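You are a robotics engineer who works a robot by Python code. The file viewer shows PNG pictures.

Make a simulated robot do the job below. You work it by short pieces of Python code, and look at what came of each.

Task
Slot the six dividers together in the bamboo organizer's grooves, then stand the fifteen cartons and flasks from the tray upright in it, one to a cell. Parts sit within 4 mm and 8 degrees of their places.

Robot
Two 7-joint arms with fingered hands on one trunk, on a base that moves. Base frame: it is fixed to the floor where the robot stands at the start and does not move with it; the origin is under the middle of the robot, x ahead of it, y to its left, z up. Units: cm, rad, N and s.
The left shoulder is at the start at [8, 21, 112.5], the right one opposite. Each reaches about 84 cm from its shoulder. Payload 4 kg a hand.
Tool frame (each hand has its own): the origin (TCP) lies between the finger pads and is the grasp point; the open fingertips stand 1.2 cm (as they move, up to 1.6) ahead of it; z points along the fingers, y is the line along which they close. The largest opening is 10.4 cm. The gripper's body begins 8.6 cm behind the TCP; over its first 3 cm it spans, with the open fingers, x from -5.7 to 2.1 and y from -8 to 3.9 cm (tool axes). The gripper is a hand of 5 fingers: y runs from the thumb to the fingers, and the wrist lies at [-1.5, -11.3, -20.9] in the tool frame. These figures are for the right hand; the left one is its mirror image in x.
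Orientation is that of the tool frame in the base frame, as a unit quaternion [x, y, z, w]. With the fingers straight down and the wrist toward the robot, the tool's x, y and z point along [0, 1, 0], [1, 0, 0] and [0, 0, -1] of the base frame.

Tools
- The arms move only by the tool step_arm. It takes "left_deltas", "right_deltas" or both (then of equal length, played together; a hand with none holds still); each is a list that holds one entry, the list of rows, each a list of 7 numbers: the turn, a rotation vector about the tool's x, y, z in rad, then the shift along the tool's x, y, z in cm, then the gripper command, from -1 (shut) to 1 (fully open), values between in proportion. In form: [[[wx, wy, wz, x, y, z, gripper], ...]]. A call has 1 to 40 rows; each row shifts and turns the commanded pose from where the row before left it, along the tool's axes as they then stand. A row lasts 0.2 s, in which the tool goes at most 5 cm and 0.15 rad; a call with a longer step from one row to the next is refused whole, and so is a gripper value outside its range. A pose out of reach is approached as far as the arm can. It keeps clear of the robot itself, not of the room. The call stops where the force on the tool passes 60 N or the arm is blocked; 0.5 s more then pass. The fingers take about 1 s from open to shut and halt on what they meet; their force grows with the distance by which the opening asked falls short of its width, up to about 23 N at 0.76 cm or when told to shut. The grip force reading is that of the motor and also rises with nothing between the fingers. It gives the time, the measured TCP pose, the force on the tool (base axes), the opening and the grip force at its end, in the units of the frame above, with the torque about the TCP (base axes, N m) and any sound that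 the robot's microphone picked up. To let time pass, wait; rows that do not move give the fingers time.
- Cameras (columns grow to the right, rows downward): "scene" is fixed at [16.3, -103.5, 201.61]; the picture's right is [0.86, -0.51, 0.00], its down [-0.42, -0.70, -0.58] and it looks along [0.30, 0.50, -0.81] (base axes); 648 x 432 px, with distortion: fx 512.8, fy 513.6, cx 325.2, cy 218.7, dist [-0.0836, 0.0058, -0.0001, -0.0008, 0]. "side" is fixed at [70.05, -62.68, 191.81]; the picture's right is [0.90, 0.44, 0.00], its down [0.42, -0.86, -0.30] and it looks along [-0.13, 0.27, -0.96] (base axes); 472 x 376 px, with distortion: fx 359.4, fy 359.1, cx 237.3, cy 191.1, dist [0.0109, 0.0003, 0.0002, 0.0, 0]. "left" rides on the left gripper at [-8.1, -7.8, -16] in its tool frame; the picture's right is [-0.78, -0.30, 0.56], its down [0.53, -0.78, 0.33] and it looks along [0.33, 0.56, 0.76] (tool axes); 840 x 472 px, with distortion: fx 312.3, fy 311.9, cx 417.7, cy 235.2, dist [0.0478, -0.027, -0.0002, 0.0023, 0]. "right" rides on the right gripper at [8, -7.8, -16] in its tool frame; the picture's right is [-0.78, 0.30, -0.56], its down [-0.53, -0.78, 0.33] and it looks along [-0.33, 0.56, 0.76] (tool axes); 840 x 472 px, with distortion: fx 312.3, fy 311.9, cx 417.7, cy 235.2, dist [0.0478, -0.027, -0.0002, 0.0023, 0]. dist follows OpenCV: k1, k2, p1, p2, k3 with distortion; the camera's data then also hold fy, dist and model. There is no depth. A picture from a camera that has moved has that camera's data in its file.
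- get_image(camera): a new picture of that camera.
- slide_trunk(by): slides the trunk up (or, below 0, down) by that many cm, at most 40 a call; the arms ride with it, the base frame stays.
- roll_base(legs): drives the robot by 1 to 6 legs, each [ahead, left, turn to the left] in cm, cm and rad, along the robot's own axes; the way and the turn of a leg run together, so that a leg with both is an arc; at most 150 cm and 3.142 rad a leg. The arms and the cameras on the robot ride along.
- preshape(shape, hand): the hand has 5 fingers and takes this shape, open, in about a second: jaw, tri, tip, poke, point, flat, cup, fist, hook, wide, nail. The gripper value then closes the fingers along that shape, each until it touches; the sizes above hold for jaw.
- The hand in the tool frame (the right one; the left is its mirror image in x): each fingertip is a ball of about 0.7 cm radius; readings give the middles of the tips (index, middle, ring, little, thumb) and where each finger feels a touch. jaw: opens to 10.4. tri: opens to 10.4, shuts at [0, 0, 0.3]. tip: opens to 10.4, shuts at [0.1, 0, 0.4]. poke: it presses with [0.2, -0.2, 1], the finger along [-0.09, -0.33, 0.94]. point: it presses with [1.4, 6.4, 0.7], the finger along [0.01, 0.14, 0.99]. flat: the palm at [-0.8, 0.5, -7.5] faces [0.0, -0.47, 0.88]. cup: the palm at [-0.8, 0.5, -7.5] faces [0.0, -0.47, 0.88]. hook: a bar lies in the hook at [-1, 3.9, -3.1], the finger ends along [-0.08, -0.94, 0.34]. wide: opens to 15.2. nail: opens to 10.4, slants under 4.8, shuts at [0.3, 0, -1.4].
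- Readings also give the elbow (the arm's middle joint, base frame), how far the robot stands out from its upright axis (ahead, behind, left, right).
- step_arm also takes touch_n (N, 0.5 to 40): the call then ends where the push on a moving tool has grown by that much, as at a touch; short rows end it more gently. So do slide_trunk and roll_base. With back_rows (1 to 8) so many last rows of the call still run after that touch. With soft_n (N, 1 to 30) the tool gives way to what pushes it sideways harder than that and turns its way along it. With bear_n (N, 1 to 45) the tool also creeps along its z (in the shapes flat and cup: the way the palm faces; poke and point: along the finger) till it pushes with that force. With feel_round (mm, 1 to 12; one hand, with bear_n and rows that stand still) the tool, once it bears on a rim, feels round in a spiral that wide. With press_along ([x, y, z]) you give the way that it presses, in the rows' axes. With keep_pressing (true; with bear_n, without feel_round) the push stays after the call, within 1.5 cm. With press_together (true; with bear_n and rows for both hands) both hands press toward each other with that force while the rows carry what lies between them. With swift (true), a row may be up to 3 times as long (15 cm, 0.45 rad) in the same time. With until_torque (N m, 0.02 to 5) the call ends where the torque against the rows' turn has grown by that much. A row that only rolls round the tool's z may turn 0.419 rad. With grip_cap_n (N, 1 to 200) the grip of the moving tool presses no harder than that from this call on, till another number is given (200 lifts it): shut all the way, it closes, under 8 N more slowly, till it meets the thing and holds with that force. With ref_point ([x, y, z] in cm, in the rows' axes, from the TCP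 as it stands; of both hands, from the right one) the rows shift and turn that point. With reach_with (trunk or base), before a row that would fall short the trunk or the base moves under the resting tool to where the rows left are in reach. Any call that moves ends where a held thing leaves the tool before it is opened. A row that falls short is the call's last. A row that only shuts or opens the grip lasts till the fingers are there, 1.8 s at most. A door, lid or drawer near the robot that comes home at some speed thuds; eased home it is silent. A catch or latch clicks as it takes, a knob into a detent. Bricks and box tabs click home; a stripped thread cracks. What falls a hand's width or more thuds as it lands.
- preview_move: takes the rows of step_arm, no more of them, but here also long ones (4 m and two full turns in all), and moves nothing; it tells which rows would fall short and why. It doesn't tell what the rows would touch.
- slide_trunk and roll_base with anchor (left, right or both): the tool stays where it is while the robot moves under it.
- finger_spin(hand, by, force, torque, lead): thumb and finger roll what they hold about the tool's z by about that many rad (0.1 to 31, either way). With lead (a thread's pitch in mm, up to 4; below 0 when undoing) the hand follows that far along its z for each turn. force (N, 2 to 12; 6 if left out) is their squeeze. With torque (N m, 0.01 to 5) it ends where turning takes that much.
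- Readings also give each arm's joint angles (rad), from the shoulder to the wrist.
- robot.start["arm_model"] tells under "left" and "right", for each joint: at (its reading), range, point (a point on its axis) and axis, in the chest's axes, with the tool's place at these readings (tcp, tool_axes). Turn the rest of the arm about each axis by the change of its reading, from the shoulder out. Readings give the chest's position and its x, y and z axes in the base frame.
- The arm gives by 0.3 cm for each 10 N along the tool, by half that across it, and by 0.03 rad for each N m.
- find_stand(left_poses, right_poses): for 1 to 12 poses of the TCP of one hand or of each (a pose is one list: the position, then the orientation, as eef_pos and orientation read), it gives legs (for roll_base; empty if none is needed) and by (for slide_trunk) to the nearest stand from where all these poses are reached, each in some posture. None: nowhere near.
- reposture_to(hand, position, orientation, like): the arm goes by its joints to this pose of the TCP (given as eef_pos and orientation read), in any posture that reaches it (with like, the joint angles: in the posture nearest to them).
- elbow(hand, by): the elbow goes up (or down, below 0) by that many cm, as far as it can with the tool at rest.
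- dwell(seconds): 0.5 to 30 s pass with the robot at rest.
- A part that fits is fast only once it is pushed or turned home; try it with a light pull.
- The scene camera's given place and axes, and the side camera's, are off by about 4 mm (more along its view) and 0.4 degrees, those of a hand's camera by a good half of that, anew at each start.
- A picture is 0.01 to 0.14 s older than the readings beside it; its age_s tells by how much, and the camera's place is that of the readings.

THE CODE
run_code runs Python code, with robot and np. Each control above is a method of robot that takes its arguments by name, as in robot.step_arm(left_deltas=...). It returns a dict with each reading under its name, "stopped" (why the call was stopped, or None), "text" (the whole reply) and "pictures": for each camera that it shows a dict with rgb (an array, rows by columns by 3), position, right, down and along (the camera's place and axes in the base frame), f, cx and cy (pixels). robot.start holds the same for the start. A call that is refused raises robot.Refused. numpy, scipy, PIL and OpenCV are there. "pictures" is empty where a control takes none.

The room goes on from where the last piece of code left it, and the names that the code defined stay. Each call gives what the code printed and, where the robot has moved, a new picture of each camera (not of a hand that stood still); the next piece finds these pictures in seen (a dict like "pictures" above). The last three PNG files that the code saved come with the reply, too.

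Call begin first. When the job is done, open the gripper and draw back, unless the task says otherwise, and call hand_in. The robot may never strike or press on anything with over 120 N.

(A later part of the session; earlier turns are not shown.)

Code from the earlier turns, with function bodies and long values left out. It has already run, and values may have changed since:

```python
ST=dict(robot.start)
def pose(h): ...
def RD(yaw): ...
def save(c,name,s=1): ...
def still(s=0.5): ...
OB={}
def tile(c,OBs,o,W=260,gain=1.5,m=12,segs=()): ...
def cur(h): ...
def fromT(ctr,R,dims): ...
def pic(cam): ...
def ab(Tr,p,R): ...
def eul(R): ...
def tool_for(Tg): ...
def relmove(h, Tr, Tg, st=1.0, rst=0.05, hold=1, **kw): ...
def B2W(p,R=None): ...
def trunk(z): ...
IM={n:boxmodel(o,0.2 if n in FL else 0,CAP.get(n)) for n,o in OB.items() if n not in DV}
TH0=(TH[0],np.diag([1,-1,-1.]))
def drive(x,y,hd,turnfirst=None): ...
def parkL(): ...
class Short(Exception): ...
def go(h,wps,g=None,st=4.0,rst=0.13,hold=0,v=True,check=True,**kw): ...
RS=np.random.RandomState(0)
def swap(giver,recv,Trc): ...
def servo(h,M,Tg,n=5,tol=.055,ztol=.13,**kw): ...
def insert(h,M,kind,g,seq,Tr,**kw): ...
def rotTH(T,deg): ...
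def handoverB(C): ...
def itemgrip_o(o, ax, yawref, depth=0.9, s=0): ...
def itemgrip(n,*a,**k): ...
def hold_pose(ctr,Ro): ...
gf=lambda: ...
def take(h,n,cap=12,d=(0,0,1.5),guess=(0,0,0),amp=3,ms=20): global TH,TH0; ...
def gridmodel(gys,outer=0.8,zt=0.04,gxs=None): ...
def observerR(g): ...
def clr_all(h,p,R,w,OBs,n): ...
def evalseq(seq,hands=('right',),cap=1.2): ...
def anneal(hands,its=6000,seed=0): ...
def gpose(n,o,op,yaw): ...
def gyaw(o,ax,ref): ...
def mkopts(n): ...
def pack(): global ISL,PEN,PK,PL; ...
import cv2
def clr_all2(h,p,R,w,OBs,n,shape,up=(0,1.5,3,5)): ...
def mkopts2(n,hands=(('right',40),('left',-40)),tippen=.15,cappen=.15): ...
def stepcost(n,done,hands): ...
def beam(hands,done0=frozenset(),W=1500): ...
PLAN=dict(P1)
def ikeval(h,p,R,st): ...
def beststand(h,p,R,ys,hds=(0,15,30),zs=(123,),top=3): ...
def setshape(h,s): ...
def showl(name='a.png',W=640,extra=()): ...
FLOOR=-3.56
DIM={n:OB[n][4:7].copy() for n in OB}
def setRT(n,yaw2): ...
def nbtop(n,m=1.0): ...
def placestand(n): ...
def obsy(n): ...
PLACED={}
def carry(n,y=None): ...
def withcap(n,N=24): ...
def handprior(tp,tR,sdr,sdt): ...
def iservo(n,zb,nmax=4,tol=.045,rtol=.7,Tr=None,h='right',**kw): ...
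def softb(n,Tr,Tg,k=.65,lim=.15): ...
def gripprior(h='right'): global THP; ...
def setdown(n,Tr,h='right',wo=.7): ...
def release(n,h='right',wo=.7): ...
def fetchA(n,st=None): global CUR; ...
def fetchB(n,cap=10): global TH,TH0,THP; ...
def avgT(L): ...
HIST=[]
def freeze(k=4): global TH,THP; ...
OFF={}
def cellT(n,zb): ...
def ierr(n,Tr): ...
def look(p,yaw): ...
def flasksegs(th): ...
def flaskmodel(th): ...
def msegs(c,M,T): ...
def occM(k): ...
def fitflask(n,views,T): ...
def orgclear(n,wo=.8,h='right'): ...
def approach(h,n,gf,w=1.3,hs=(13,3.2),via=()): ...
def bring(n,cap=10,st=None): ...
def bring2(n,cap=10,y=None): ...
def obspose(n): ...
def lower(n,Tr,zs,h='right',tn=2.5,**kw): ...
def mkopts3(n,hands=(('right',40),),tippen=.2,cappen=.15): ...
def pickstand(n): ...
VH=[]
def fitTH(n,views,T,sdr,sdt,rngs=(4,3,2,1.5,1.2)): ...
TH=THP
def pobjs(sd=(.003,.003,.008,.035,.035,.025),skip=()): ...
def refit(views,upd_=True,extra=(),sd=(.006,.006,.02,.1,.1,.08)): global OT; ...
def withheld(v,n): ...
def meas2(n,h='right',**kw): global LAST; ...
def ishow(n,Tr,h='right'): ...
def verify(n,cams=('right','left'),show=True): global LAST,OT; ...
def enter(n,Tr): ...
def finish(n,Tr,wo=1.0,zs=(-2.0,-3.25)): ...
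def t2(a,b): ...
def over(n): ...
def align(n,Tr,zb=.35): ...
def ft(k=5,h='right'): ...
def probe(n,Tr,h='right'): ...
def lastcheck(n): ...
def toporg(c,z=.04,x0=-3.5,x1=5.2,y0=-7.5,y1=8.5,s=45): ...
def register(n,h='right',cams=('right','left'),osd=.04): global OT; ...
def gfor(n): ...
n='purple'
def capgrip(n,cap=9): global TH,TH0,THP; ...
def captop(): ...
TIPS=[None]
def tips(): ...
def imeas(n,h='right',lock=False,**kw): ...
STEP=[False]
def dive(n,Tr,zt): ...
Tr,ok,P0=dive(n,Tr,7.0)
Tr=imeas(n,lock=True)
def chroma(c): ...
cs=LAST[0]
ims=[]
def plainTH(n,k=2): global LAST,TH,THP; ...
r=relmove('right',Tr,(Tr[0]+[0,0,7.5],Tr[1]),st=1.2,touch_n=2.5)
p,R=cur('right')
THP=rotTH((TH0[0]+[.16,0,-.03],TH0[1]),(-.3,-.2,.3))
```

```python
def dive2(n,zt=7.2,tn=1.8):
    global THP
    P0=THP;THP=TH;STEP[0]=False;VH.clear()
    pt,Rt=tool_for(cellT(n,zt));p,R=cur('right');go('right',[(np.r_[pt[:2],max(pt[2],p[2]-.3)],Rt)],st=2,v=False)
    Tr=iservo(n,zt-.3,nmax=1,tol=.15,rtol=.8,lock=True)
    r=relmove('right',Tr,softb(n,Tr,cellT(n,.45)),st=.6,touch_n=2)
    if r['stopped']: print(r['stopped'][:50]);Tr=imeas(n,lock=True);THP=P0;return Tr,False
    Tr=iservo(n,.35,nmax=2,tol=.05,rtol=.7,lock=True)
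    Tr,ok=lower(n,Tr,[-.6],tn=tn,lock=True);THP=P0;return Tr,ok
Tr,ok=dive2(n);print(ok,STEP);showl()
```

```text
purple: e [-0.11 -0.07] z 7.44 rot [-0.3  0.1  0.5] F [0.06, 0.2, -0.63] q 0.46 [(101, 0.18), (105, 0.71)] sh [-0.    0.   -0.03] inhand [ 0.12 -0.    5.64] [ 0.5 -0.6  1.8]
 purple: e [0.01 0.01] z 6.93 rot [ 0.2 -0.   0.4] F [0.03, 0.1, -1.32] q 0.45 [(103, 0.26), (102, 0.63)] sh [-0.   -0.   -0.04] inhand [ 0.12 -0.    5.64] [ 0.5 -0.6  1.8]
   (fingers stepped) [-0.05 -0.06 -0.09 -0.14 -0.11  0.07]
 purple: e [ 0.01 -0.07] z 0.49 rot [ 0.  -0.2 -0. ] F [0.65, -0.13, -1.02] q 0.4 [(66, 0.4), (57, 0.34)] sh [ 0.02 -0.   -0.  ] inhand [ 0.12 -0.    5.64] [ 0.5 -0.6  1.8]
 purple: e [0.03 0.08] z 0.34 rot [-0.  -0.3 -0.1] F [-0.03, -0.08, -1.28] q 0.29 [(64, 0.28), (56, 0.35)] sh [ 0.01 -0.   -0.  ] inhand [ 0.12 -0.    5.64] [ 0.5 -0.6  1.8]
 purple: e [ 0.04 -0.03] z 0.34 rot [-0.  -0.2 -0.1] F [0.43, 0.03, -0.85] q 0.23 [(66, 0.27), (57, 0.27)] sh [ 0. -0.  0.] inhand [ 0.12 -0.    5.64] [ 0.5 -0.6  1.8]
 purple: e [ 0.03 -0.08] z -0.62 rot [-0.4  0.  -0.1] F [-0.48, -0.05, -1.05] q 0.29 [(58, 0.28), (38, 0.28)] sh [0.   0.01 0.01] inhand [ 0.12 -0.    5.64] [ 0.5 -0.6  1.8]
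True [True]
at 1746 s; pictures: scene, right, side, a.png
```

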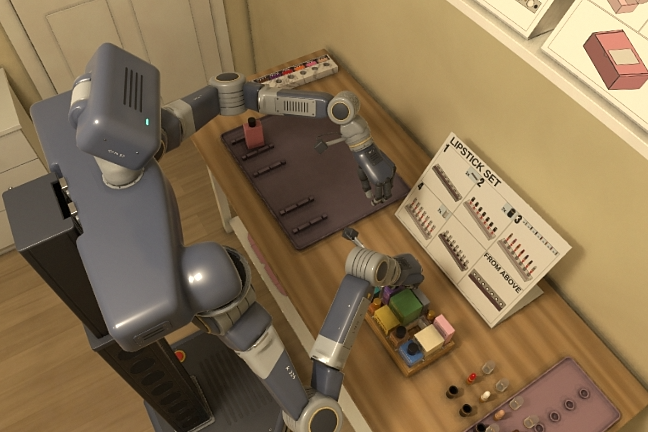

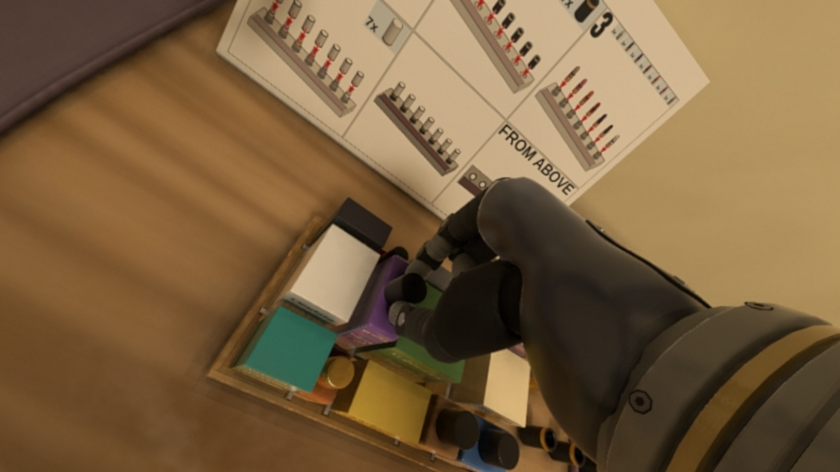

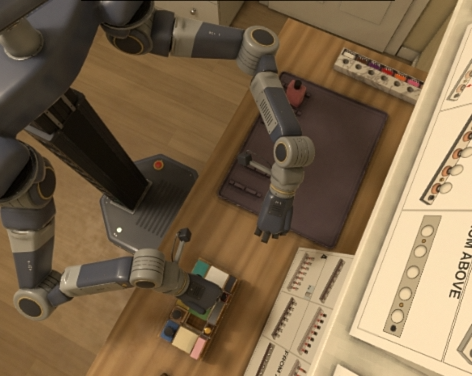

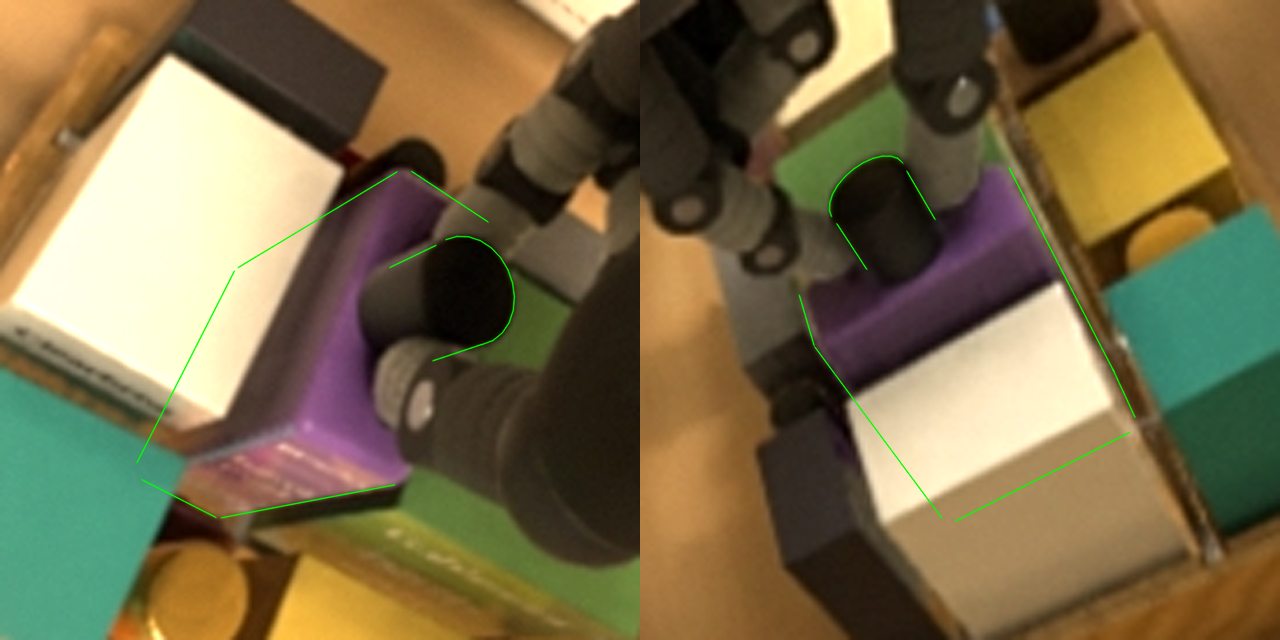

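```python
def finish2(n,Tr,wo=.9):
    global THP
    THP=TH;Tr,ok=lower(n,Tr,[-2.0,-3.2],tn=2.2,lock=True)
    if not ok: showl();raise Short('stopped on the way down')
    e,rr,z=ierr(n,Tr);r=relmove('right',Tr,(Tr[0]+[0,0,FLOOR-.25-z],Tr[1]),st=.15,touch_n=1.8,hold=1);print('  down:',r['stopped'])
    Tr=imeas(n,lock=True)
    if ierr(n,Tr)[2]>FLOOR+.3: showl();raise Short('not on the floor')
    OFF.pop(n,None);return release(n,wo=wo)
Tr=finish2(n,Tr)
```

```text
(fingers stepped) [0.   0.   0.   0.18 0.03 0.01]
 purple: e [-0.07 -0.01] z -2.03 rot [-0.   0.4 -0.2] F [0.0, -0.04, -1.12] q 0.95 [(41, 0.51), (40, 0.56)] sh [ 0.04  0.01 -0.02] inhand [ 0.12 -0.    5.64] [ 0.5 -0.6  1.8]
 purple: e [-0.05  0.05] z -3.14 rot [ 0.1  0.3 -0.2] F [-0.23, -0.13, -0.98] q 0.47 [(33, 0.22), (30, 0.47)] sh [ 0.03  0.   -0.02] inhand [ 0.12 -0.    5.64] [ 0.5 -0.6  1.8]
  down: stopped in row 5 (right hand): the force on the tool changed by as much as was asked; the commanded pose now lies on the row's line, as far along as the tool got
 purple: e [-0.03  0.01] z -3.53 rot [ 0.   0.4 -0.2] F [-0.1, 0.01, -0.44] q 0.45 [(35, 0.32), (27, 0.35)] sh [0.01 0.01 0.01] inhand [ 0.12 -0.    5.64] [ 0.5 -0.6  1.8]
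  opened 1.6 -> 2.61 None [-0.02, 0.05, -0.11]
PLACED purple: e [-0.07  0.09] z -3.43 rot [-0.   0.1 -0.6] org [ 60.59 -68.53  84.26] -0.42 {0: (205, 0.42), 1: (218, 0.35), 100: (52, 0.23), 101: (51, 0.59)}
at 1756 s; pictures: scene, right, side, a.png
```

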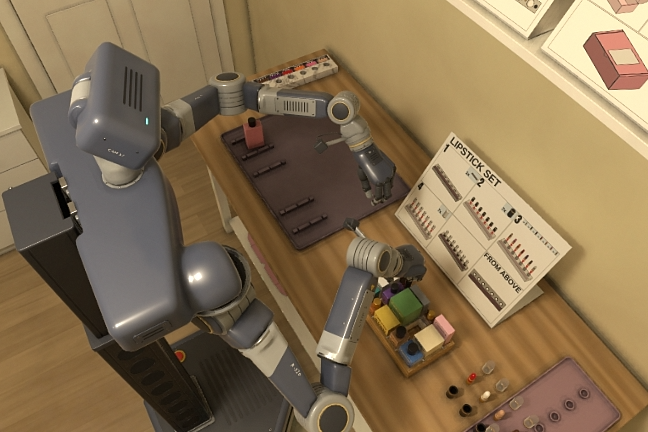

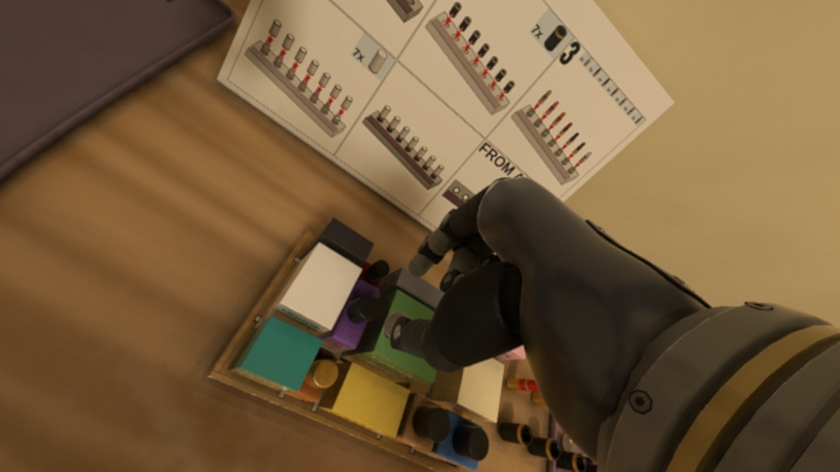

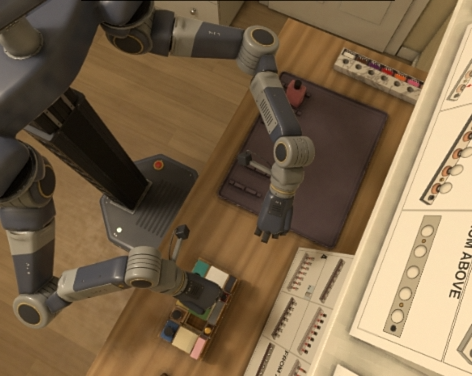

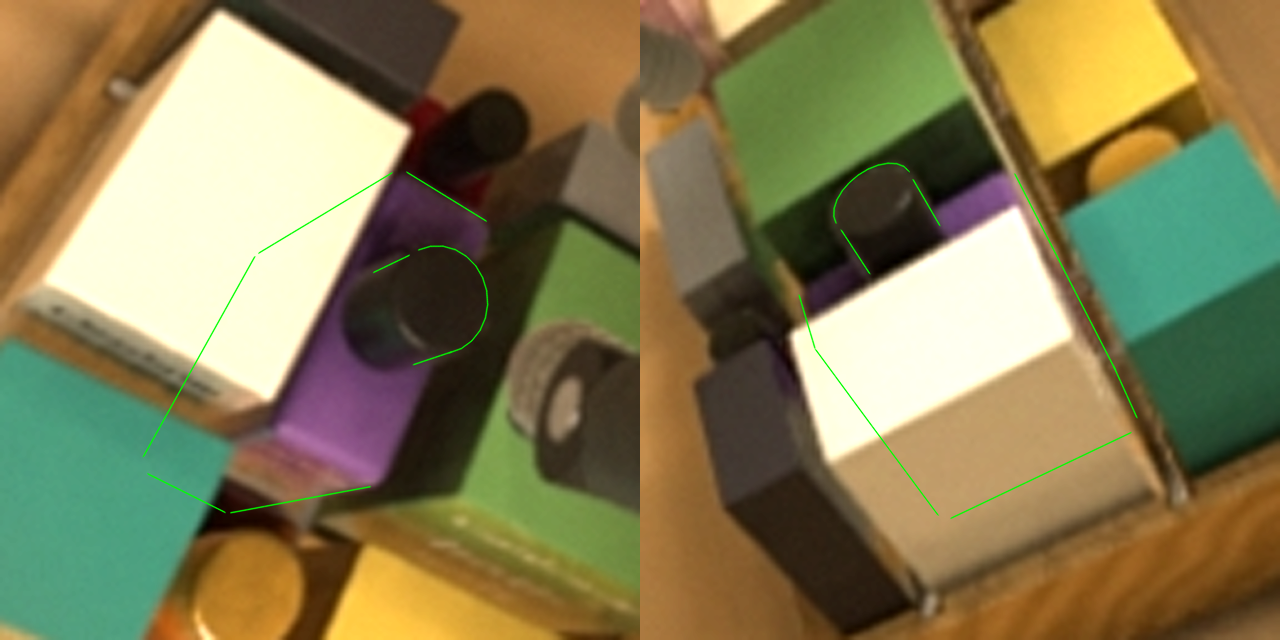

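```python
n='rose';PLAN[n]=dict(PLAN[n],shape='tip',dep=.55,s=-.05);print({k:v for k,v in PLAN[n].items() if k not in('pk','pl')},orgclear(n,.9))
VH.clear();fetchA(n)
```

```text
{'h': 'right', 'ax': 1, 'cap': 1, 'dep': 0.55, 's': -0.05, 'pitch': 0, 'w': np.float64(2.3182717304482456), 'shape': 'tip', 'yaw': np.float64(-10.416087776264419), 'yaw2': np.float64(-0.4580438782450642), 'drop': 0, 'pen': 0.41000000000000003} ([5.5, 5.45], [(0.97, 'tan'), (1.29, 'green'), (1.37, 'brown')])
rose yaw -10 (np.float64(0.41), np.float64(-14.0), 0, 124, np.float64(0.41), [-0.5, 1.4, -1.8, 1.0, 0.9, -1.5, 1.9], [48.0, -22.0, 119.0])
drive None [ 12.95  -14.37   -0.344 124.02 ]
right p=[ 57.38   6.16 103.66] err=[-0.03 -0.08  0.08] [-0.1  0.2 -0.1] F=[1.1, 0.1, -0.8] w=3.46 q=[-0.5  1.4 -1.2  1.1  0.5 -1.9  1.6] elb=[ 47. -22. 117.] stop=None
rose not seen
  recheck ['rose'] suspect: []
rose not seen
  clear []
Traceback (most recent call last):
  File "code178", line 2, in <module>
    VH.clear();fetchA(n)
               ~~~~~~^^^
  File "code111", line 5, in fetchA
    approach('right',n,gfor(n),w=op['w']+1.3,hs=(13,3.8))
    ~~~~~~~~^^^^^^^^^^^^^^^^^^^^^^^^^^^^^^^^^^^^^^^^^^^^^
  File "code126", line 6, in approach
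    if b1 or r is None or r[2]>.4 or (cl and cl[0][0]<.6): raise Short('look first')
                                                           ^^^^^^^^^^^^^^^^^^^^^^^^^
Short: look first
at 1768 s; pictures: scene, right, left, side, c.png
```

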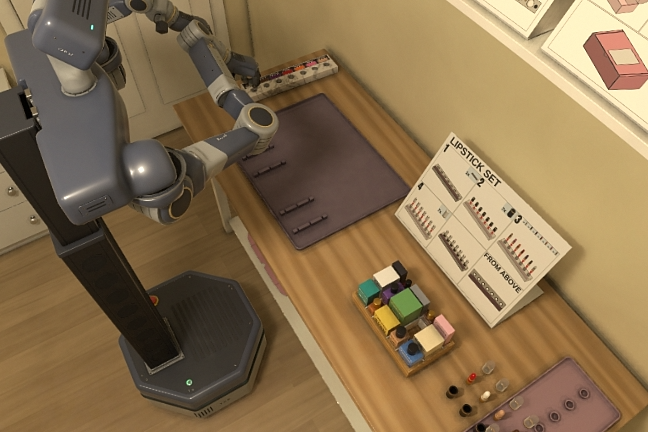

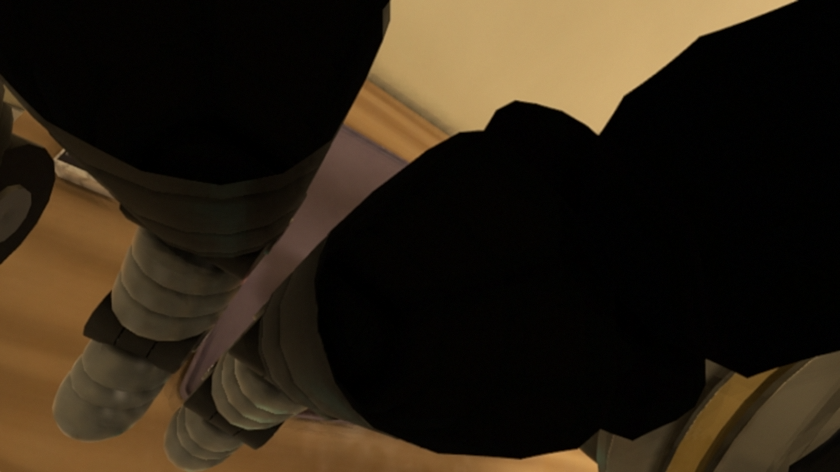

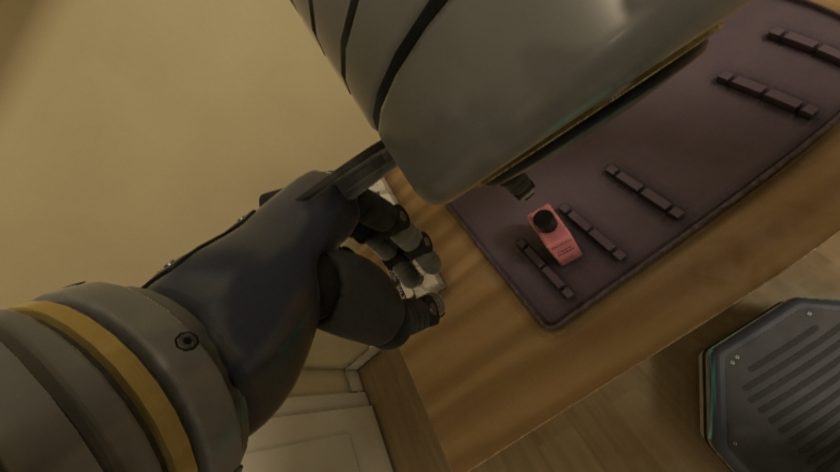

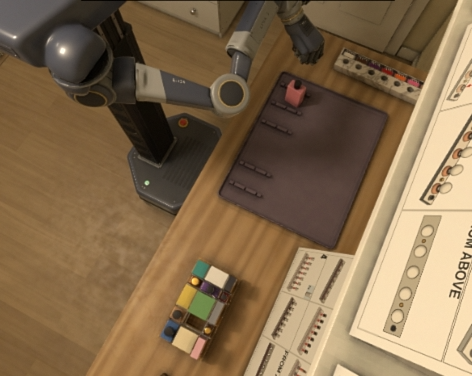

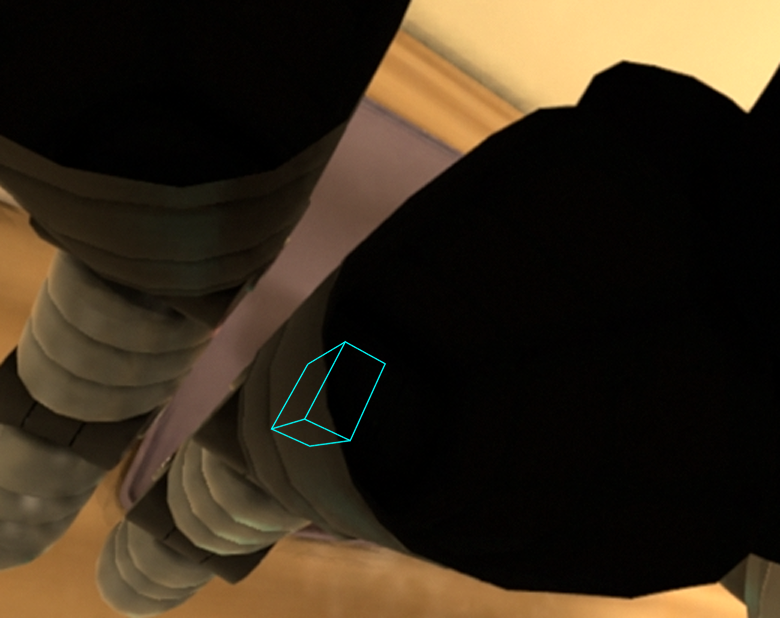

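```python
still(1.0)
for h in('left','right'): print(h,ST[h+'_eef_pos'],ST[h+'_mean force'],ST[h+'_torque'],ST.get(h+'_touch'),ST[h+'_fingertips'])
print('left planned at',B2W((36,30,112)))
p,R=cur('right');r=go('right',[(p+[0,-10,0],R)],st=1,touch_n=5);
go('left',[B2W((30,44,114),RD(0))],st=2)
for h in('left','right'): 
    c=pic(h);pp,RR=pose(h);print(h,'camera vs reading',(c['tp']-pp).round(2),eul(c['tR']@RR.T).round(2))
```

```text
left [48.99, 15.94, 111.82] [0.29, -0.09, 0.02] [-0.03, 0.0, 0.0] None [[-0.77, 1.1, 0.35], [0.96, 1.17, 0.42], [2.5, -0.67, -5.54], [3.66, -0.78, -6.15], [0.03, -1.34, 0.3]]
right [57.17, 6.25, 103.73] [0.11, -0.08, 0.09] [-0.01, -0.03, 0.02] None [[0.01, 2.51, 0.4], [-0.89, -0.4, -4.7], [-2.46, -0.82, -5.58], [-3.54, -0.91, -6.2], [0.01, -2.62, 0.28]]
left planned at [ 49.129  15.413 112.   ]
right p=[ 57.31  -3.9  103.58] err=[-0.13  0.1   0.27] [-0.1  0.  -0. ] F=[0.3, 0.7, 0.2] w=3.46 q=[-0.2  1.3 -1.2  1.5  0.5 -2.   1.5] elb=[ 49. -31. 114.] stop=None
left p=[ 43.23  29.46 113.97] err=[-0.02 -0.02  0.03] [0.3 0.1 0. ] F=[0.1, 0.3, 0.6] w=0.94 q=[ 1.9  1.2 -0.8  2.   1.5 -1.8  0. ] elb=[ 12.  33. 112.] stop=None
left camera vs reading [ 0.04  0.18 -0.21] [ 0.07 -0.09  0.14]
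right camera vs reading [-0.05  0.19 -0.15] [0.22 0.14 0.  ]
at 1777 s; pictures: scene, right, left, side
```

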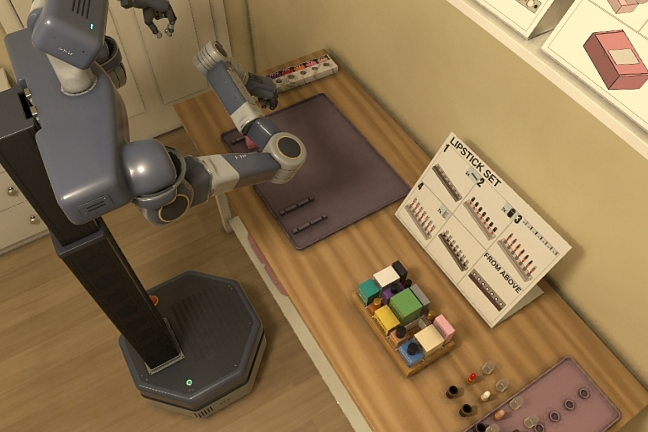

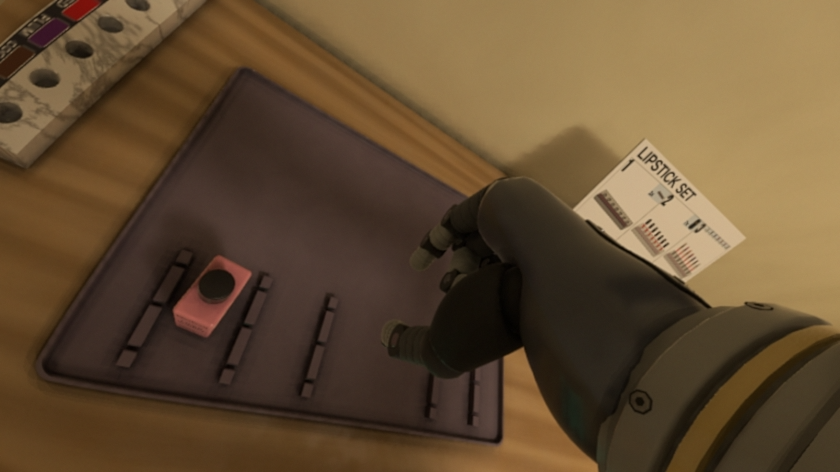

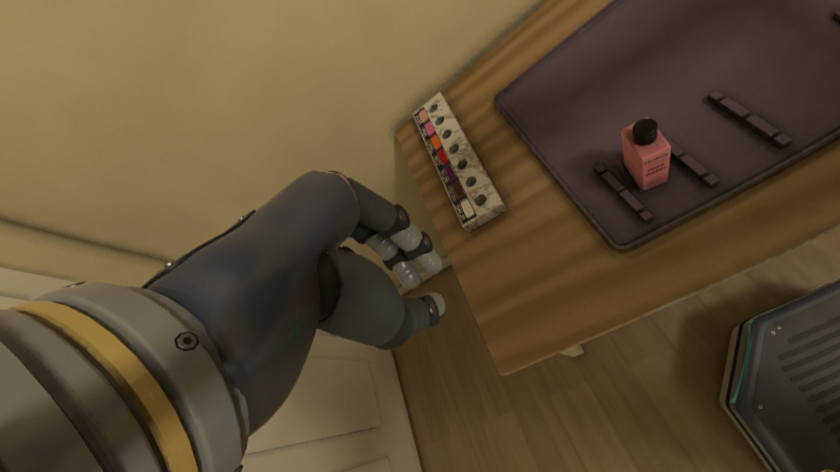

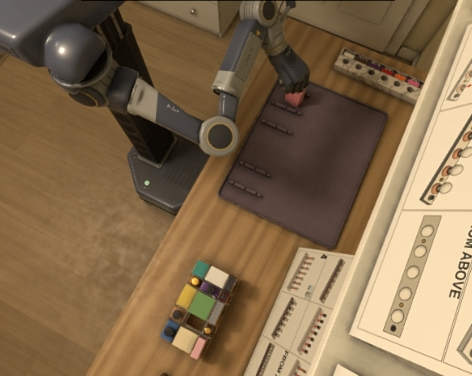

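```python
approach('right',n,gfor(n),w=PLAN[n]['w']+1.3,hs=(12,3.8));capgrip(n,cap=12)
```

```text
right p=[ 57.53   5.94 102.83] err=[-0.17  0.14 -0.09] [ 0.1  0.2 -0.1] F=[0.9, 1.2, -0.8] w=3.46 q=[-0.5  1.3 -1.2  1.1  0.5 -1.8  1.6] elb=[ 47. -23. 117.] stop=None
  recheck ['rose'] suspect: []
  rose: moved [0.07 0.05 0.   0.07] n=138 q=0.14
  clear []
fine right [57.24  6.17 94.5 ] err [ 0.19 -0.04  0.04] [0.22 0.09 0.04]
  recheck ['rose'] suspect: []
  rose: moved [-0.16 -0.02  0.   -0.36] n=122 q=0.15
fine right [57.2   6.28 90.76] err [ 0.06 -0.17 -0.02] [ 0.09 -0.58  0.17]
  tips [ 0.01  2.51  0.4  -0.89 -0.4  -4.7   0.01 -2.62  0.28] stop None
  rose: moved [0.02 0.11 0.   0.03] n=110 q=0.15
  cap top in tool [-0.02  0.1  -0.54] tips [ 0.01  2.51  0.4   0.01 -2.62  0.28]
  cap top in tool [-0.01 -0.04 -0.52] tips [ 0.01  2.51  0.4   0.01 -2.62  0.28]
  cap top in tool [ 0.06 -0.04 -0.59] tips [ 0.01  2.51  0.4   0.01 -2.62  0.28]
  grip 1.91 12.0 [[0.32, 1.32, 0.36], None, None, None, [0.1, -1.15, 0.34]]
  prior [0.08 0.13 5.81] rz 0 was -0.2 touch [[0.29, 1.31, 0.34], None, None, None, [0.1, -1.14, 0.29]]
in hand [0.16 0.06 5.76] [ 1.1  0.5 -1.2] {0: (103, 0.09)} score 75 [0.18 0.17 0.37 0.05 0.05 0.05]
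in hand [0.16 0.05 5.75] [ 1.1  0.5 -1.2] {0: (105, 0.1)} score 77 [0.18 0.16 0.37 0.05 0.05 0.05]
in hand [0.25 0.06 5.74] [0.9 0.8 1.1] {0: (105, 0.1)} score 77 [0.18 0.16 0.37 0.05 0.05 0.05]
F [-0.12, 0.16, -1.41] [[0.18, 1.32, 0.38], None, None, None, [0.19, -1.08, 0.27]]
at 1795 s; pictures: scene, right, side, c.png, a.png
```

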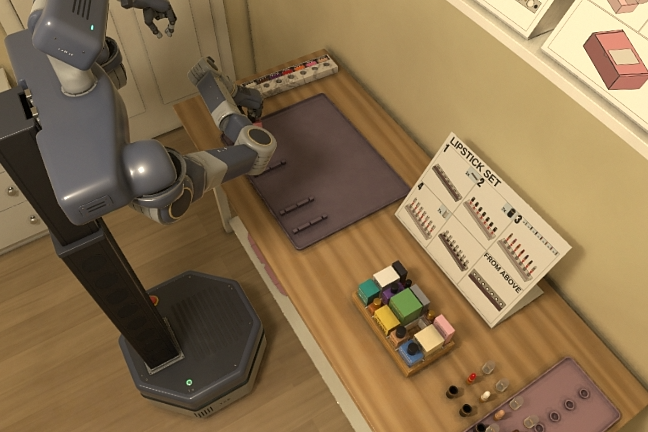

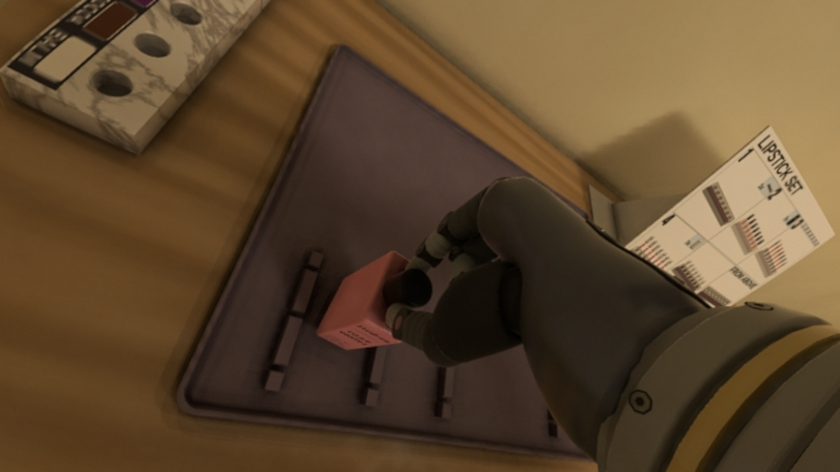

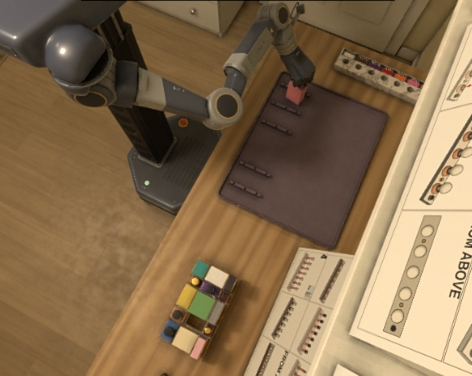

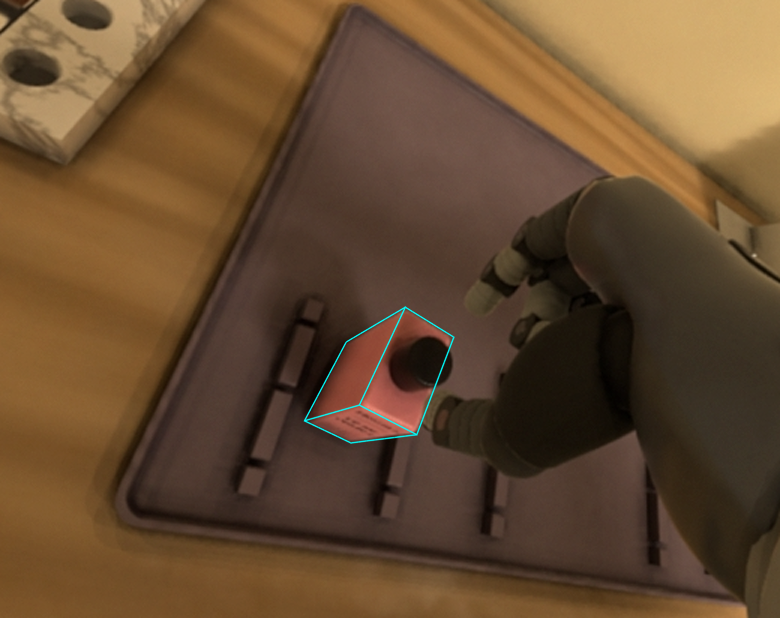

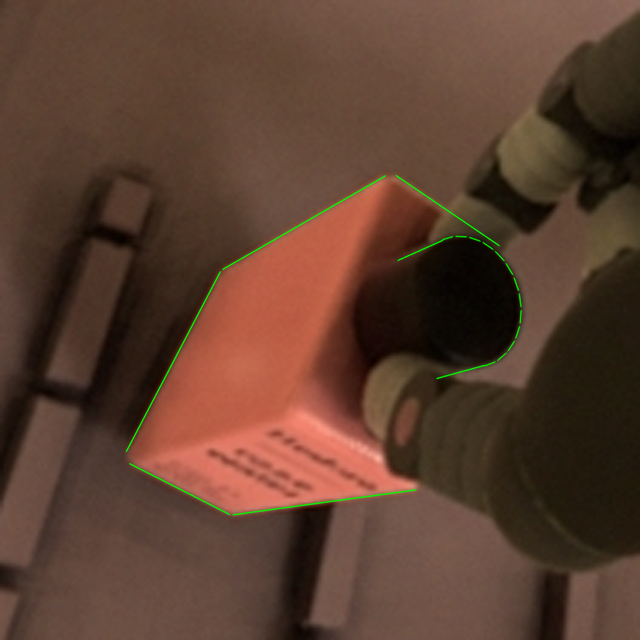

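```python
h='right';OB.pop(n,None);p,R=cur(h)
go(h,[(p+[0,0,3],R)],st=1,v=False,touch_n=4);go(h,[(np.r_[p[:2],105],R),B2W((42,-20,107),RD(30))],v=False,st=2.5,rst=.08)
print(ST['right_touch']);parkL();drive(13,placestand(n),0);trunk(124);print(ST['right_touch'])
THP=rotTH((TH0[0]+[.14,.06,-.03],TH0[1]),(.3,.3,0));TIPS[0]=None
Tr=over(n);print(captop())
p,R=cur('right');go('right',[(p+[8.5,0,-1.0],R)],st=2,v=False);plainTH(n,2);showl('b.png')
```

```text
[[0.13, 1.27, 0.42], None, None, None, [0.06, -1.1, 0.33]]
place stand [(np.float64(0.5), -48, np.float64(0.51)), (np.float64(0.5), -52, np.float64(0.5)), (np.float64(0.49), -56, np.float64(0.49))]
drive None [ 12.76  -47.87   -0.172 124.11 ]
[[0.2, 1.19, 0.39], None, None, None, [0.05, -1.11, 0.33]]
 rose: e [ 0.02 -0.02] z 10.03 rot [-0.7 -0.7  2.6] F [-0.38, 0.55, -1.6] q 0.2 [(102, 0.2), (103, 0.18)] sh [ 0.   -0.01  0.  ] inhand [0.11 0.05 5.73] [ 0.2  0.  -1.8]
  org [ 60.55 -68.63  84.26] -0.47
[ 0.08  0.02 -0.68]
  plain [0.08 0.07 5.8 ] [ 0.4  0.1 -0.4] cap [ 0.04  0.07 -0.61] score 56 q 0.25 [ 0.01  1.6   0.39  0.01 -1.52  0.28]
  plain [0.08 0.07 5.8 ] [ 0.4  0.1 -0.2] cap [ 0.04  0.07 -0.61] score 56 q 0.27 [ 0.01  1.6   0.39  0.01 -1.52  0.28]
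at 1815 s; pictures: scene, right, left, side, a.png, b.png
```

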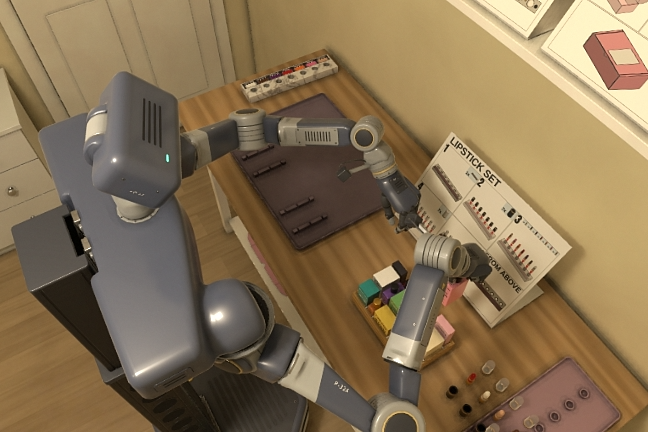

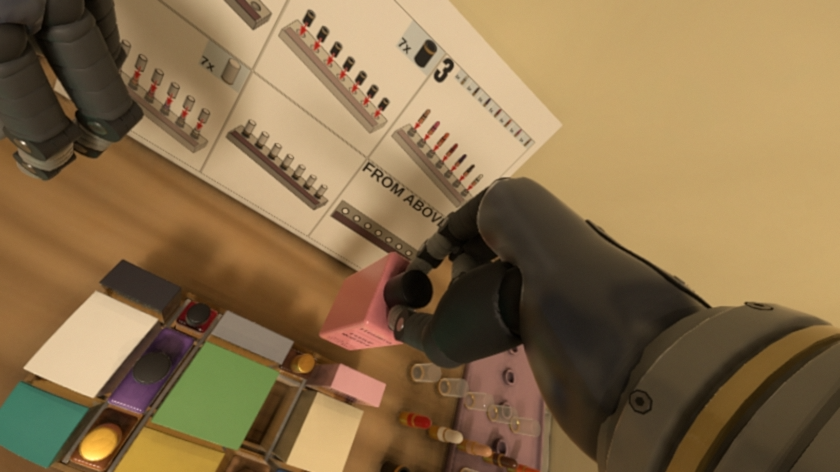

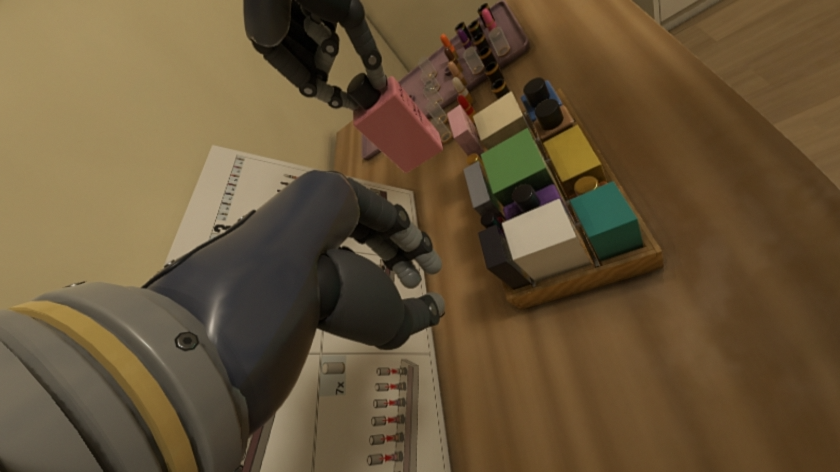

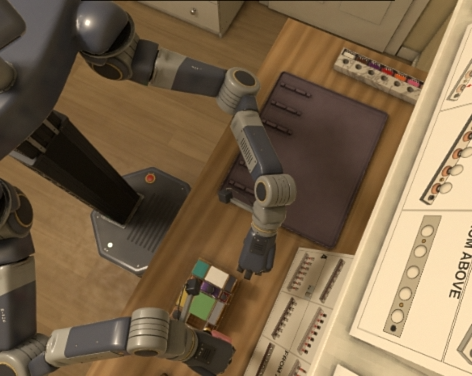

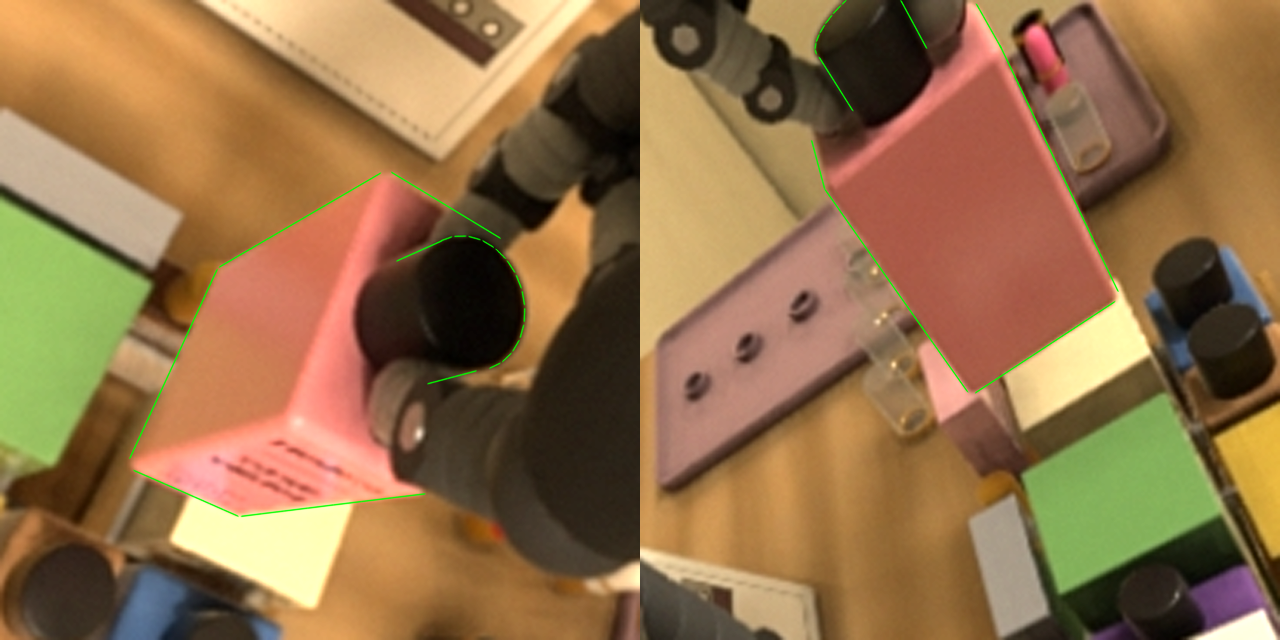

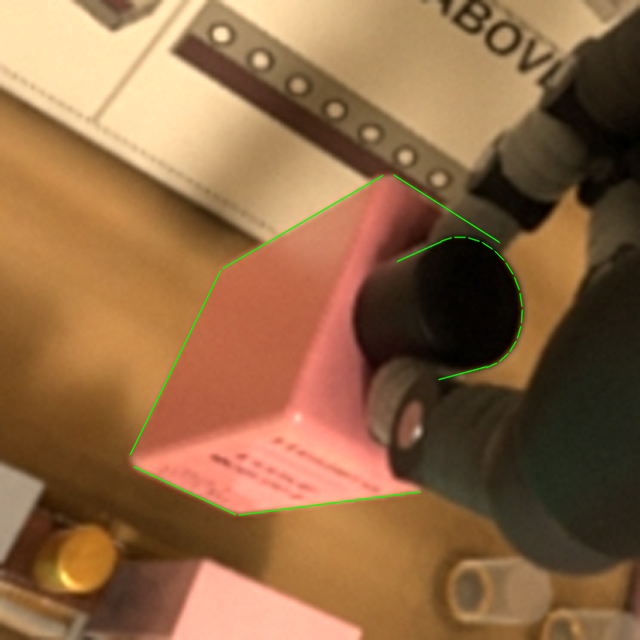

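```python
import inspect
print(n, cur('right'), cur('left'))
print(PLACED.keys() if hasattr(PLACED,'keys') else PLACED)
```

```text
rose (array([ 69.658, -72.795, 103.407]), array([[-0.001,  1.   ,  0.008],
       [ 1.   ,  0.001, -0.02 ],
       [-0.02 ,  0.008, -1.   ]])) (array([ 67.685, -53.032, 100.041]), array([[ 0.985,  0.17 ,  0.016],
       [ 0.171, -0.98 , -0.104],
       [-0.002,  0.105, -0.994]]))
dict_keys(['brown', 'red', 'black', 'orange', 'yellow', 'tan', 'blue', 'teal', 'white', 'cream', 'pinkbox', 'grey', 'green', 'purple'])
at 1815 s; pictures: none, as the robot has not moved
```

```python
Tr,ok=dive2(n,zt=8.0)
print(ok, ierr(n,Tr))
showl()
```

```text
(fingers stepped) [ 0.01  0.05 -0.12  0.12 -0.12  0.06]
 rose: e [-0.04  0.04] z 8.74 rot [-0.1 -0.1  0.2] F [0.19, -0.45, -1.47] q 0.71 [(100, 0.5), (112, 0.24)] sh [-0.    0.05 -0.  ] inhand [0.08 0.07 5.8 ] [ 0.4  0.1 -0.3]
   (fingers stepped) [ 0.01 -0.06  0.14 -0.14  0.    0.04]
 rose: e [-0.06 -0.02] z 0.48 rot [-0.1  0.1  0.1] F [-0.02, -0.18, -1.69] q 0.45 [(53, 0.26), (64, 0.38)] sh [-0.01  0.01  0.02] inhand [0.08 0.07 5.8 ] [ 0.4  0.1 -0.3]
 rose: e [-0.02 -0.04] z 0.37 rot [-0.1  0.1  0.2] F [0.07, -0.09, -0.97] q 0.4 [(53, 0.38), (61, 0.54)] sh [-0.    0.01  0.01] inhand [0.08 0.07 5.8 ] [ 0.4  0.1 -0.3]
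 rose: e [-0.02  0.04] z -0.67 rot [ 0.3  0.1 -0.2] F [-0.25, -0.12, -1.34] q 0.35 [(48, 0.25), (54, 0.6)] sh [-0.    0.01  0.02] inhand [0.08 0.07 5.8 ] [ 0.4  0.1 -0.3]
True (array([-0.02 ,  0.038]), array([ 0.281,  0.131, -0.176]), np.float64(-0.6659102988695222))
at 1824 s; pictures: scene, right, side, a.png
```

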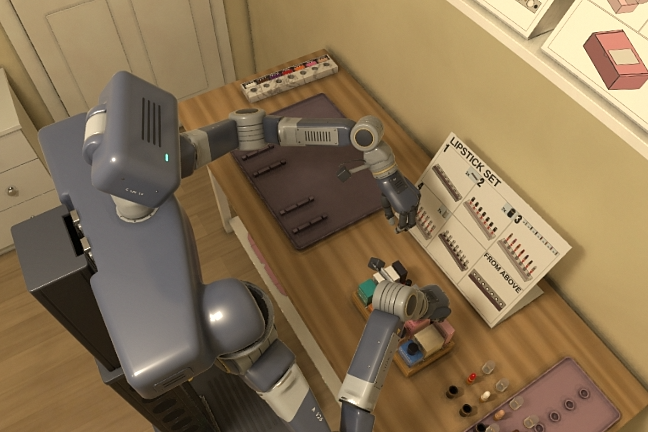

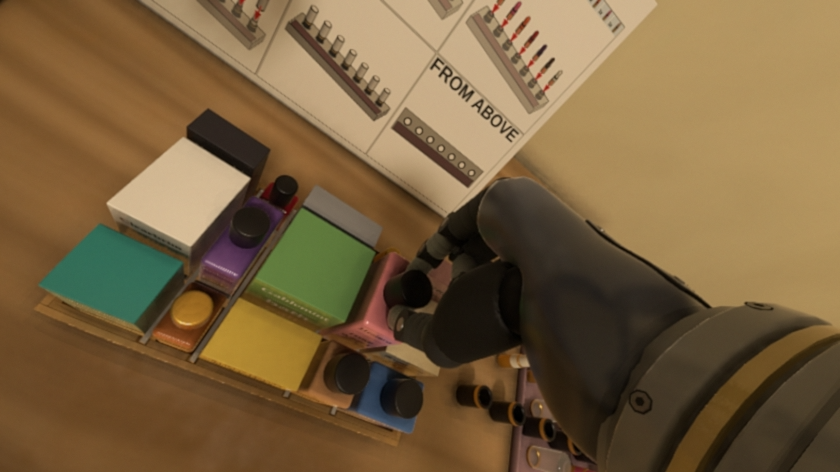

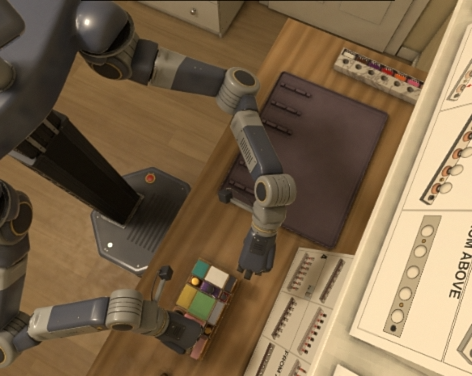

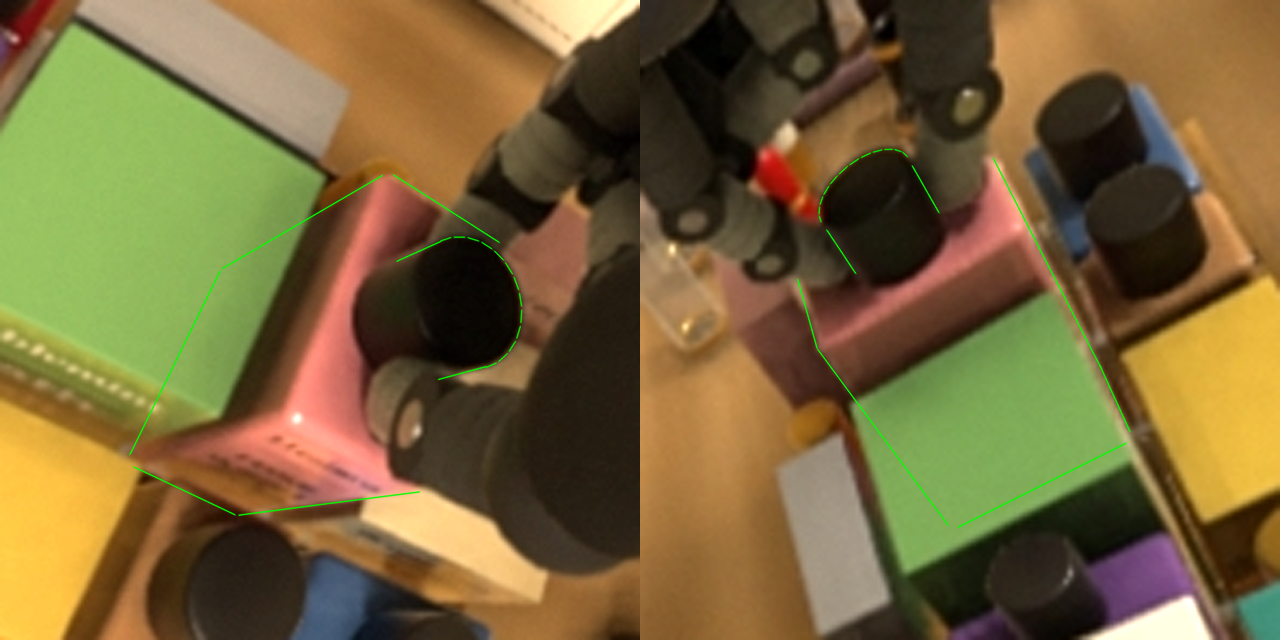

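```python
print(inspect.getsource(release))
for k,v in PLACED.items(): print(k, np.round(v[0],2) if isinstance(v,(tuple,list)) else v)
print(cur('right'))
r=still('right') if False else None
try:
    print(IT)
except Exception as e: print(e)
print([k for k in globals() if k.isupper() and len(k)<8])
```

```text
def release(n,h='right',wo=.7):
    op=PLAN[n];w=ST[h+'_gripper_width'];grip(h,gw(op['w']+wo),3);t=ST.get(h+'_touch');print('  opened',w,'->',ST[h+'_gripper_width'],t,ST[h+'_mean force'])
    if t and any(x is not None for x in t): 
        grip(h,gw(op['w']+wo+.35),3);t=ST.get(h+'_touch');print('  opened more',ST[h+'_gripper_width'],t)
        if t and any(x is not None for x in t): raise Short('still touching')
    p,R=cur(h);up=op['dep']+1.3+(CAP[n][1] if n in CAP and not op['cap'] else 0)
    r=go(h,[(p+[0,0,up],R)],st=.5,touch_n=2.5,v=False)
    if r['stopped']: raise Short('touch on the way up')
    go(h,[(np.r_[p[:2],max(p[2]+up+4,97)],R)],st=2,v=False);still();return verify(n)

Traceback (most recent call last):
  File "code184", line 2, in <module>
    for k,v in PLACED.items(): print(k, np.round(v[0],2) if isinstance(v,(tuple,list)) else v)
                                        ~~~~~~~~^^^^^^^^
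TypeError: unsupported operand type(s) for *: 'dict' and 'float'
at 1824 s; pictures: none, as the robot has not moved
```

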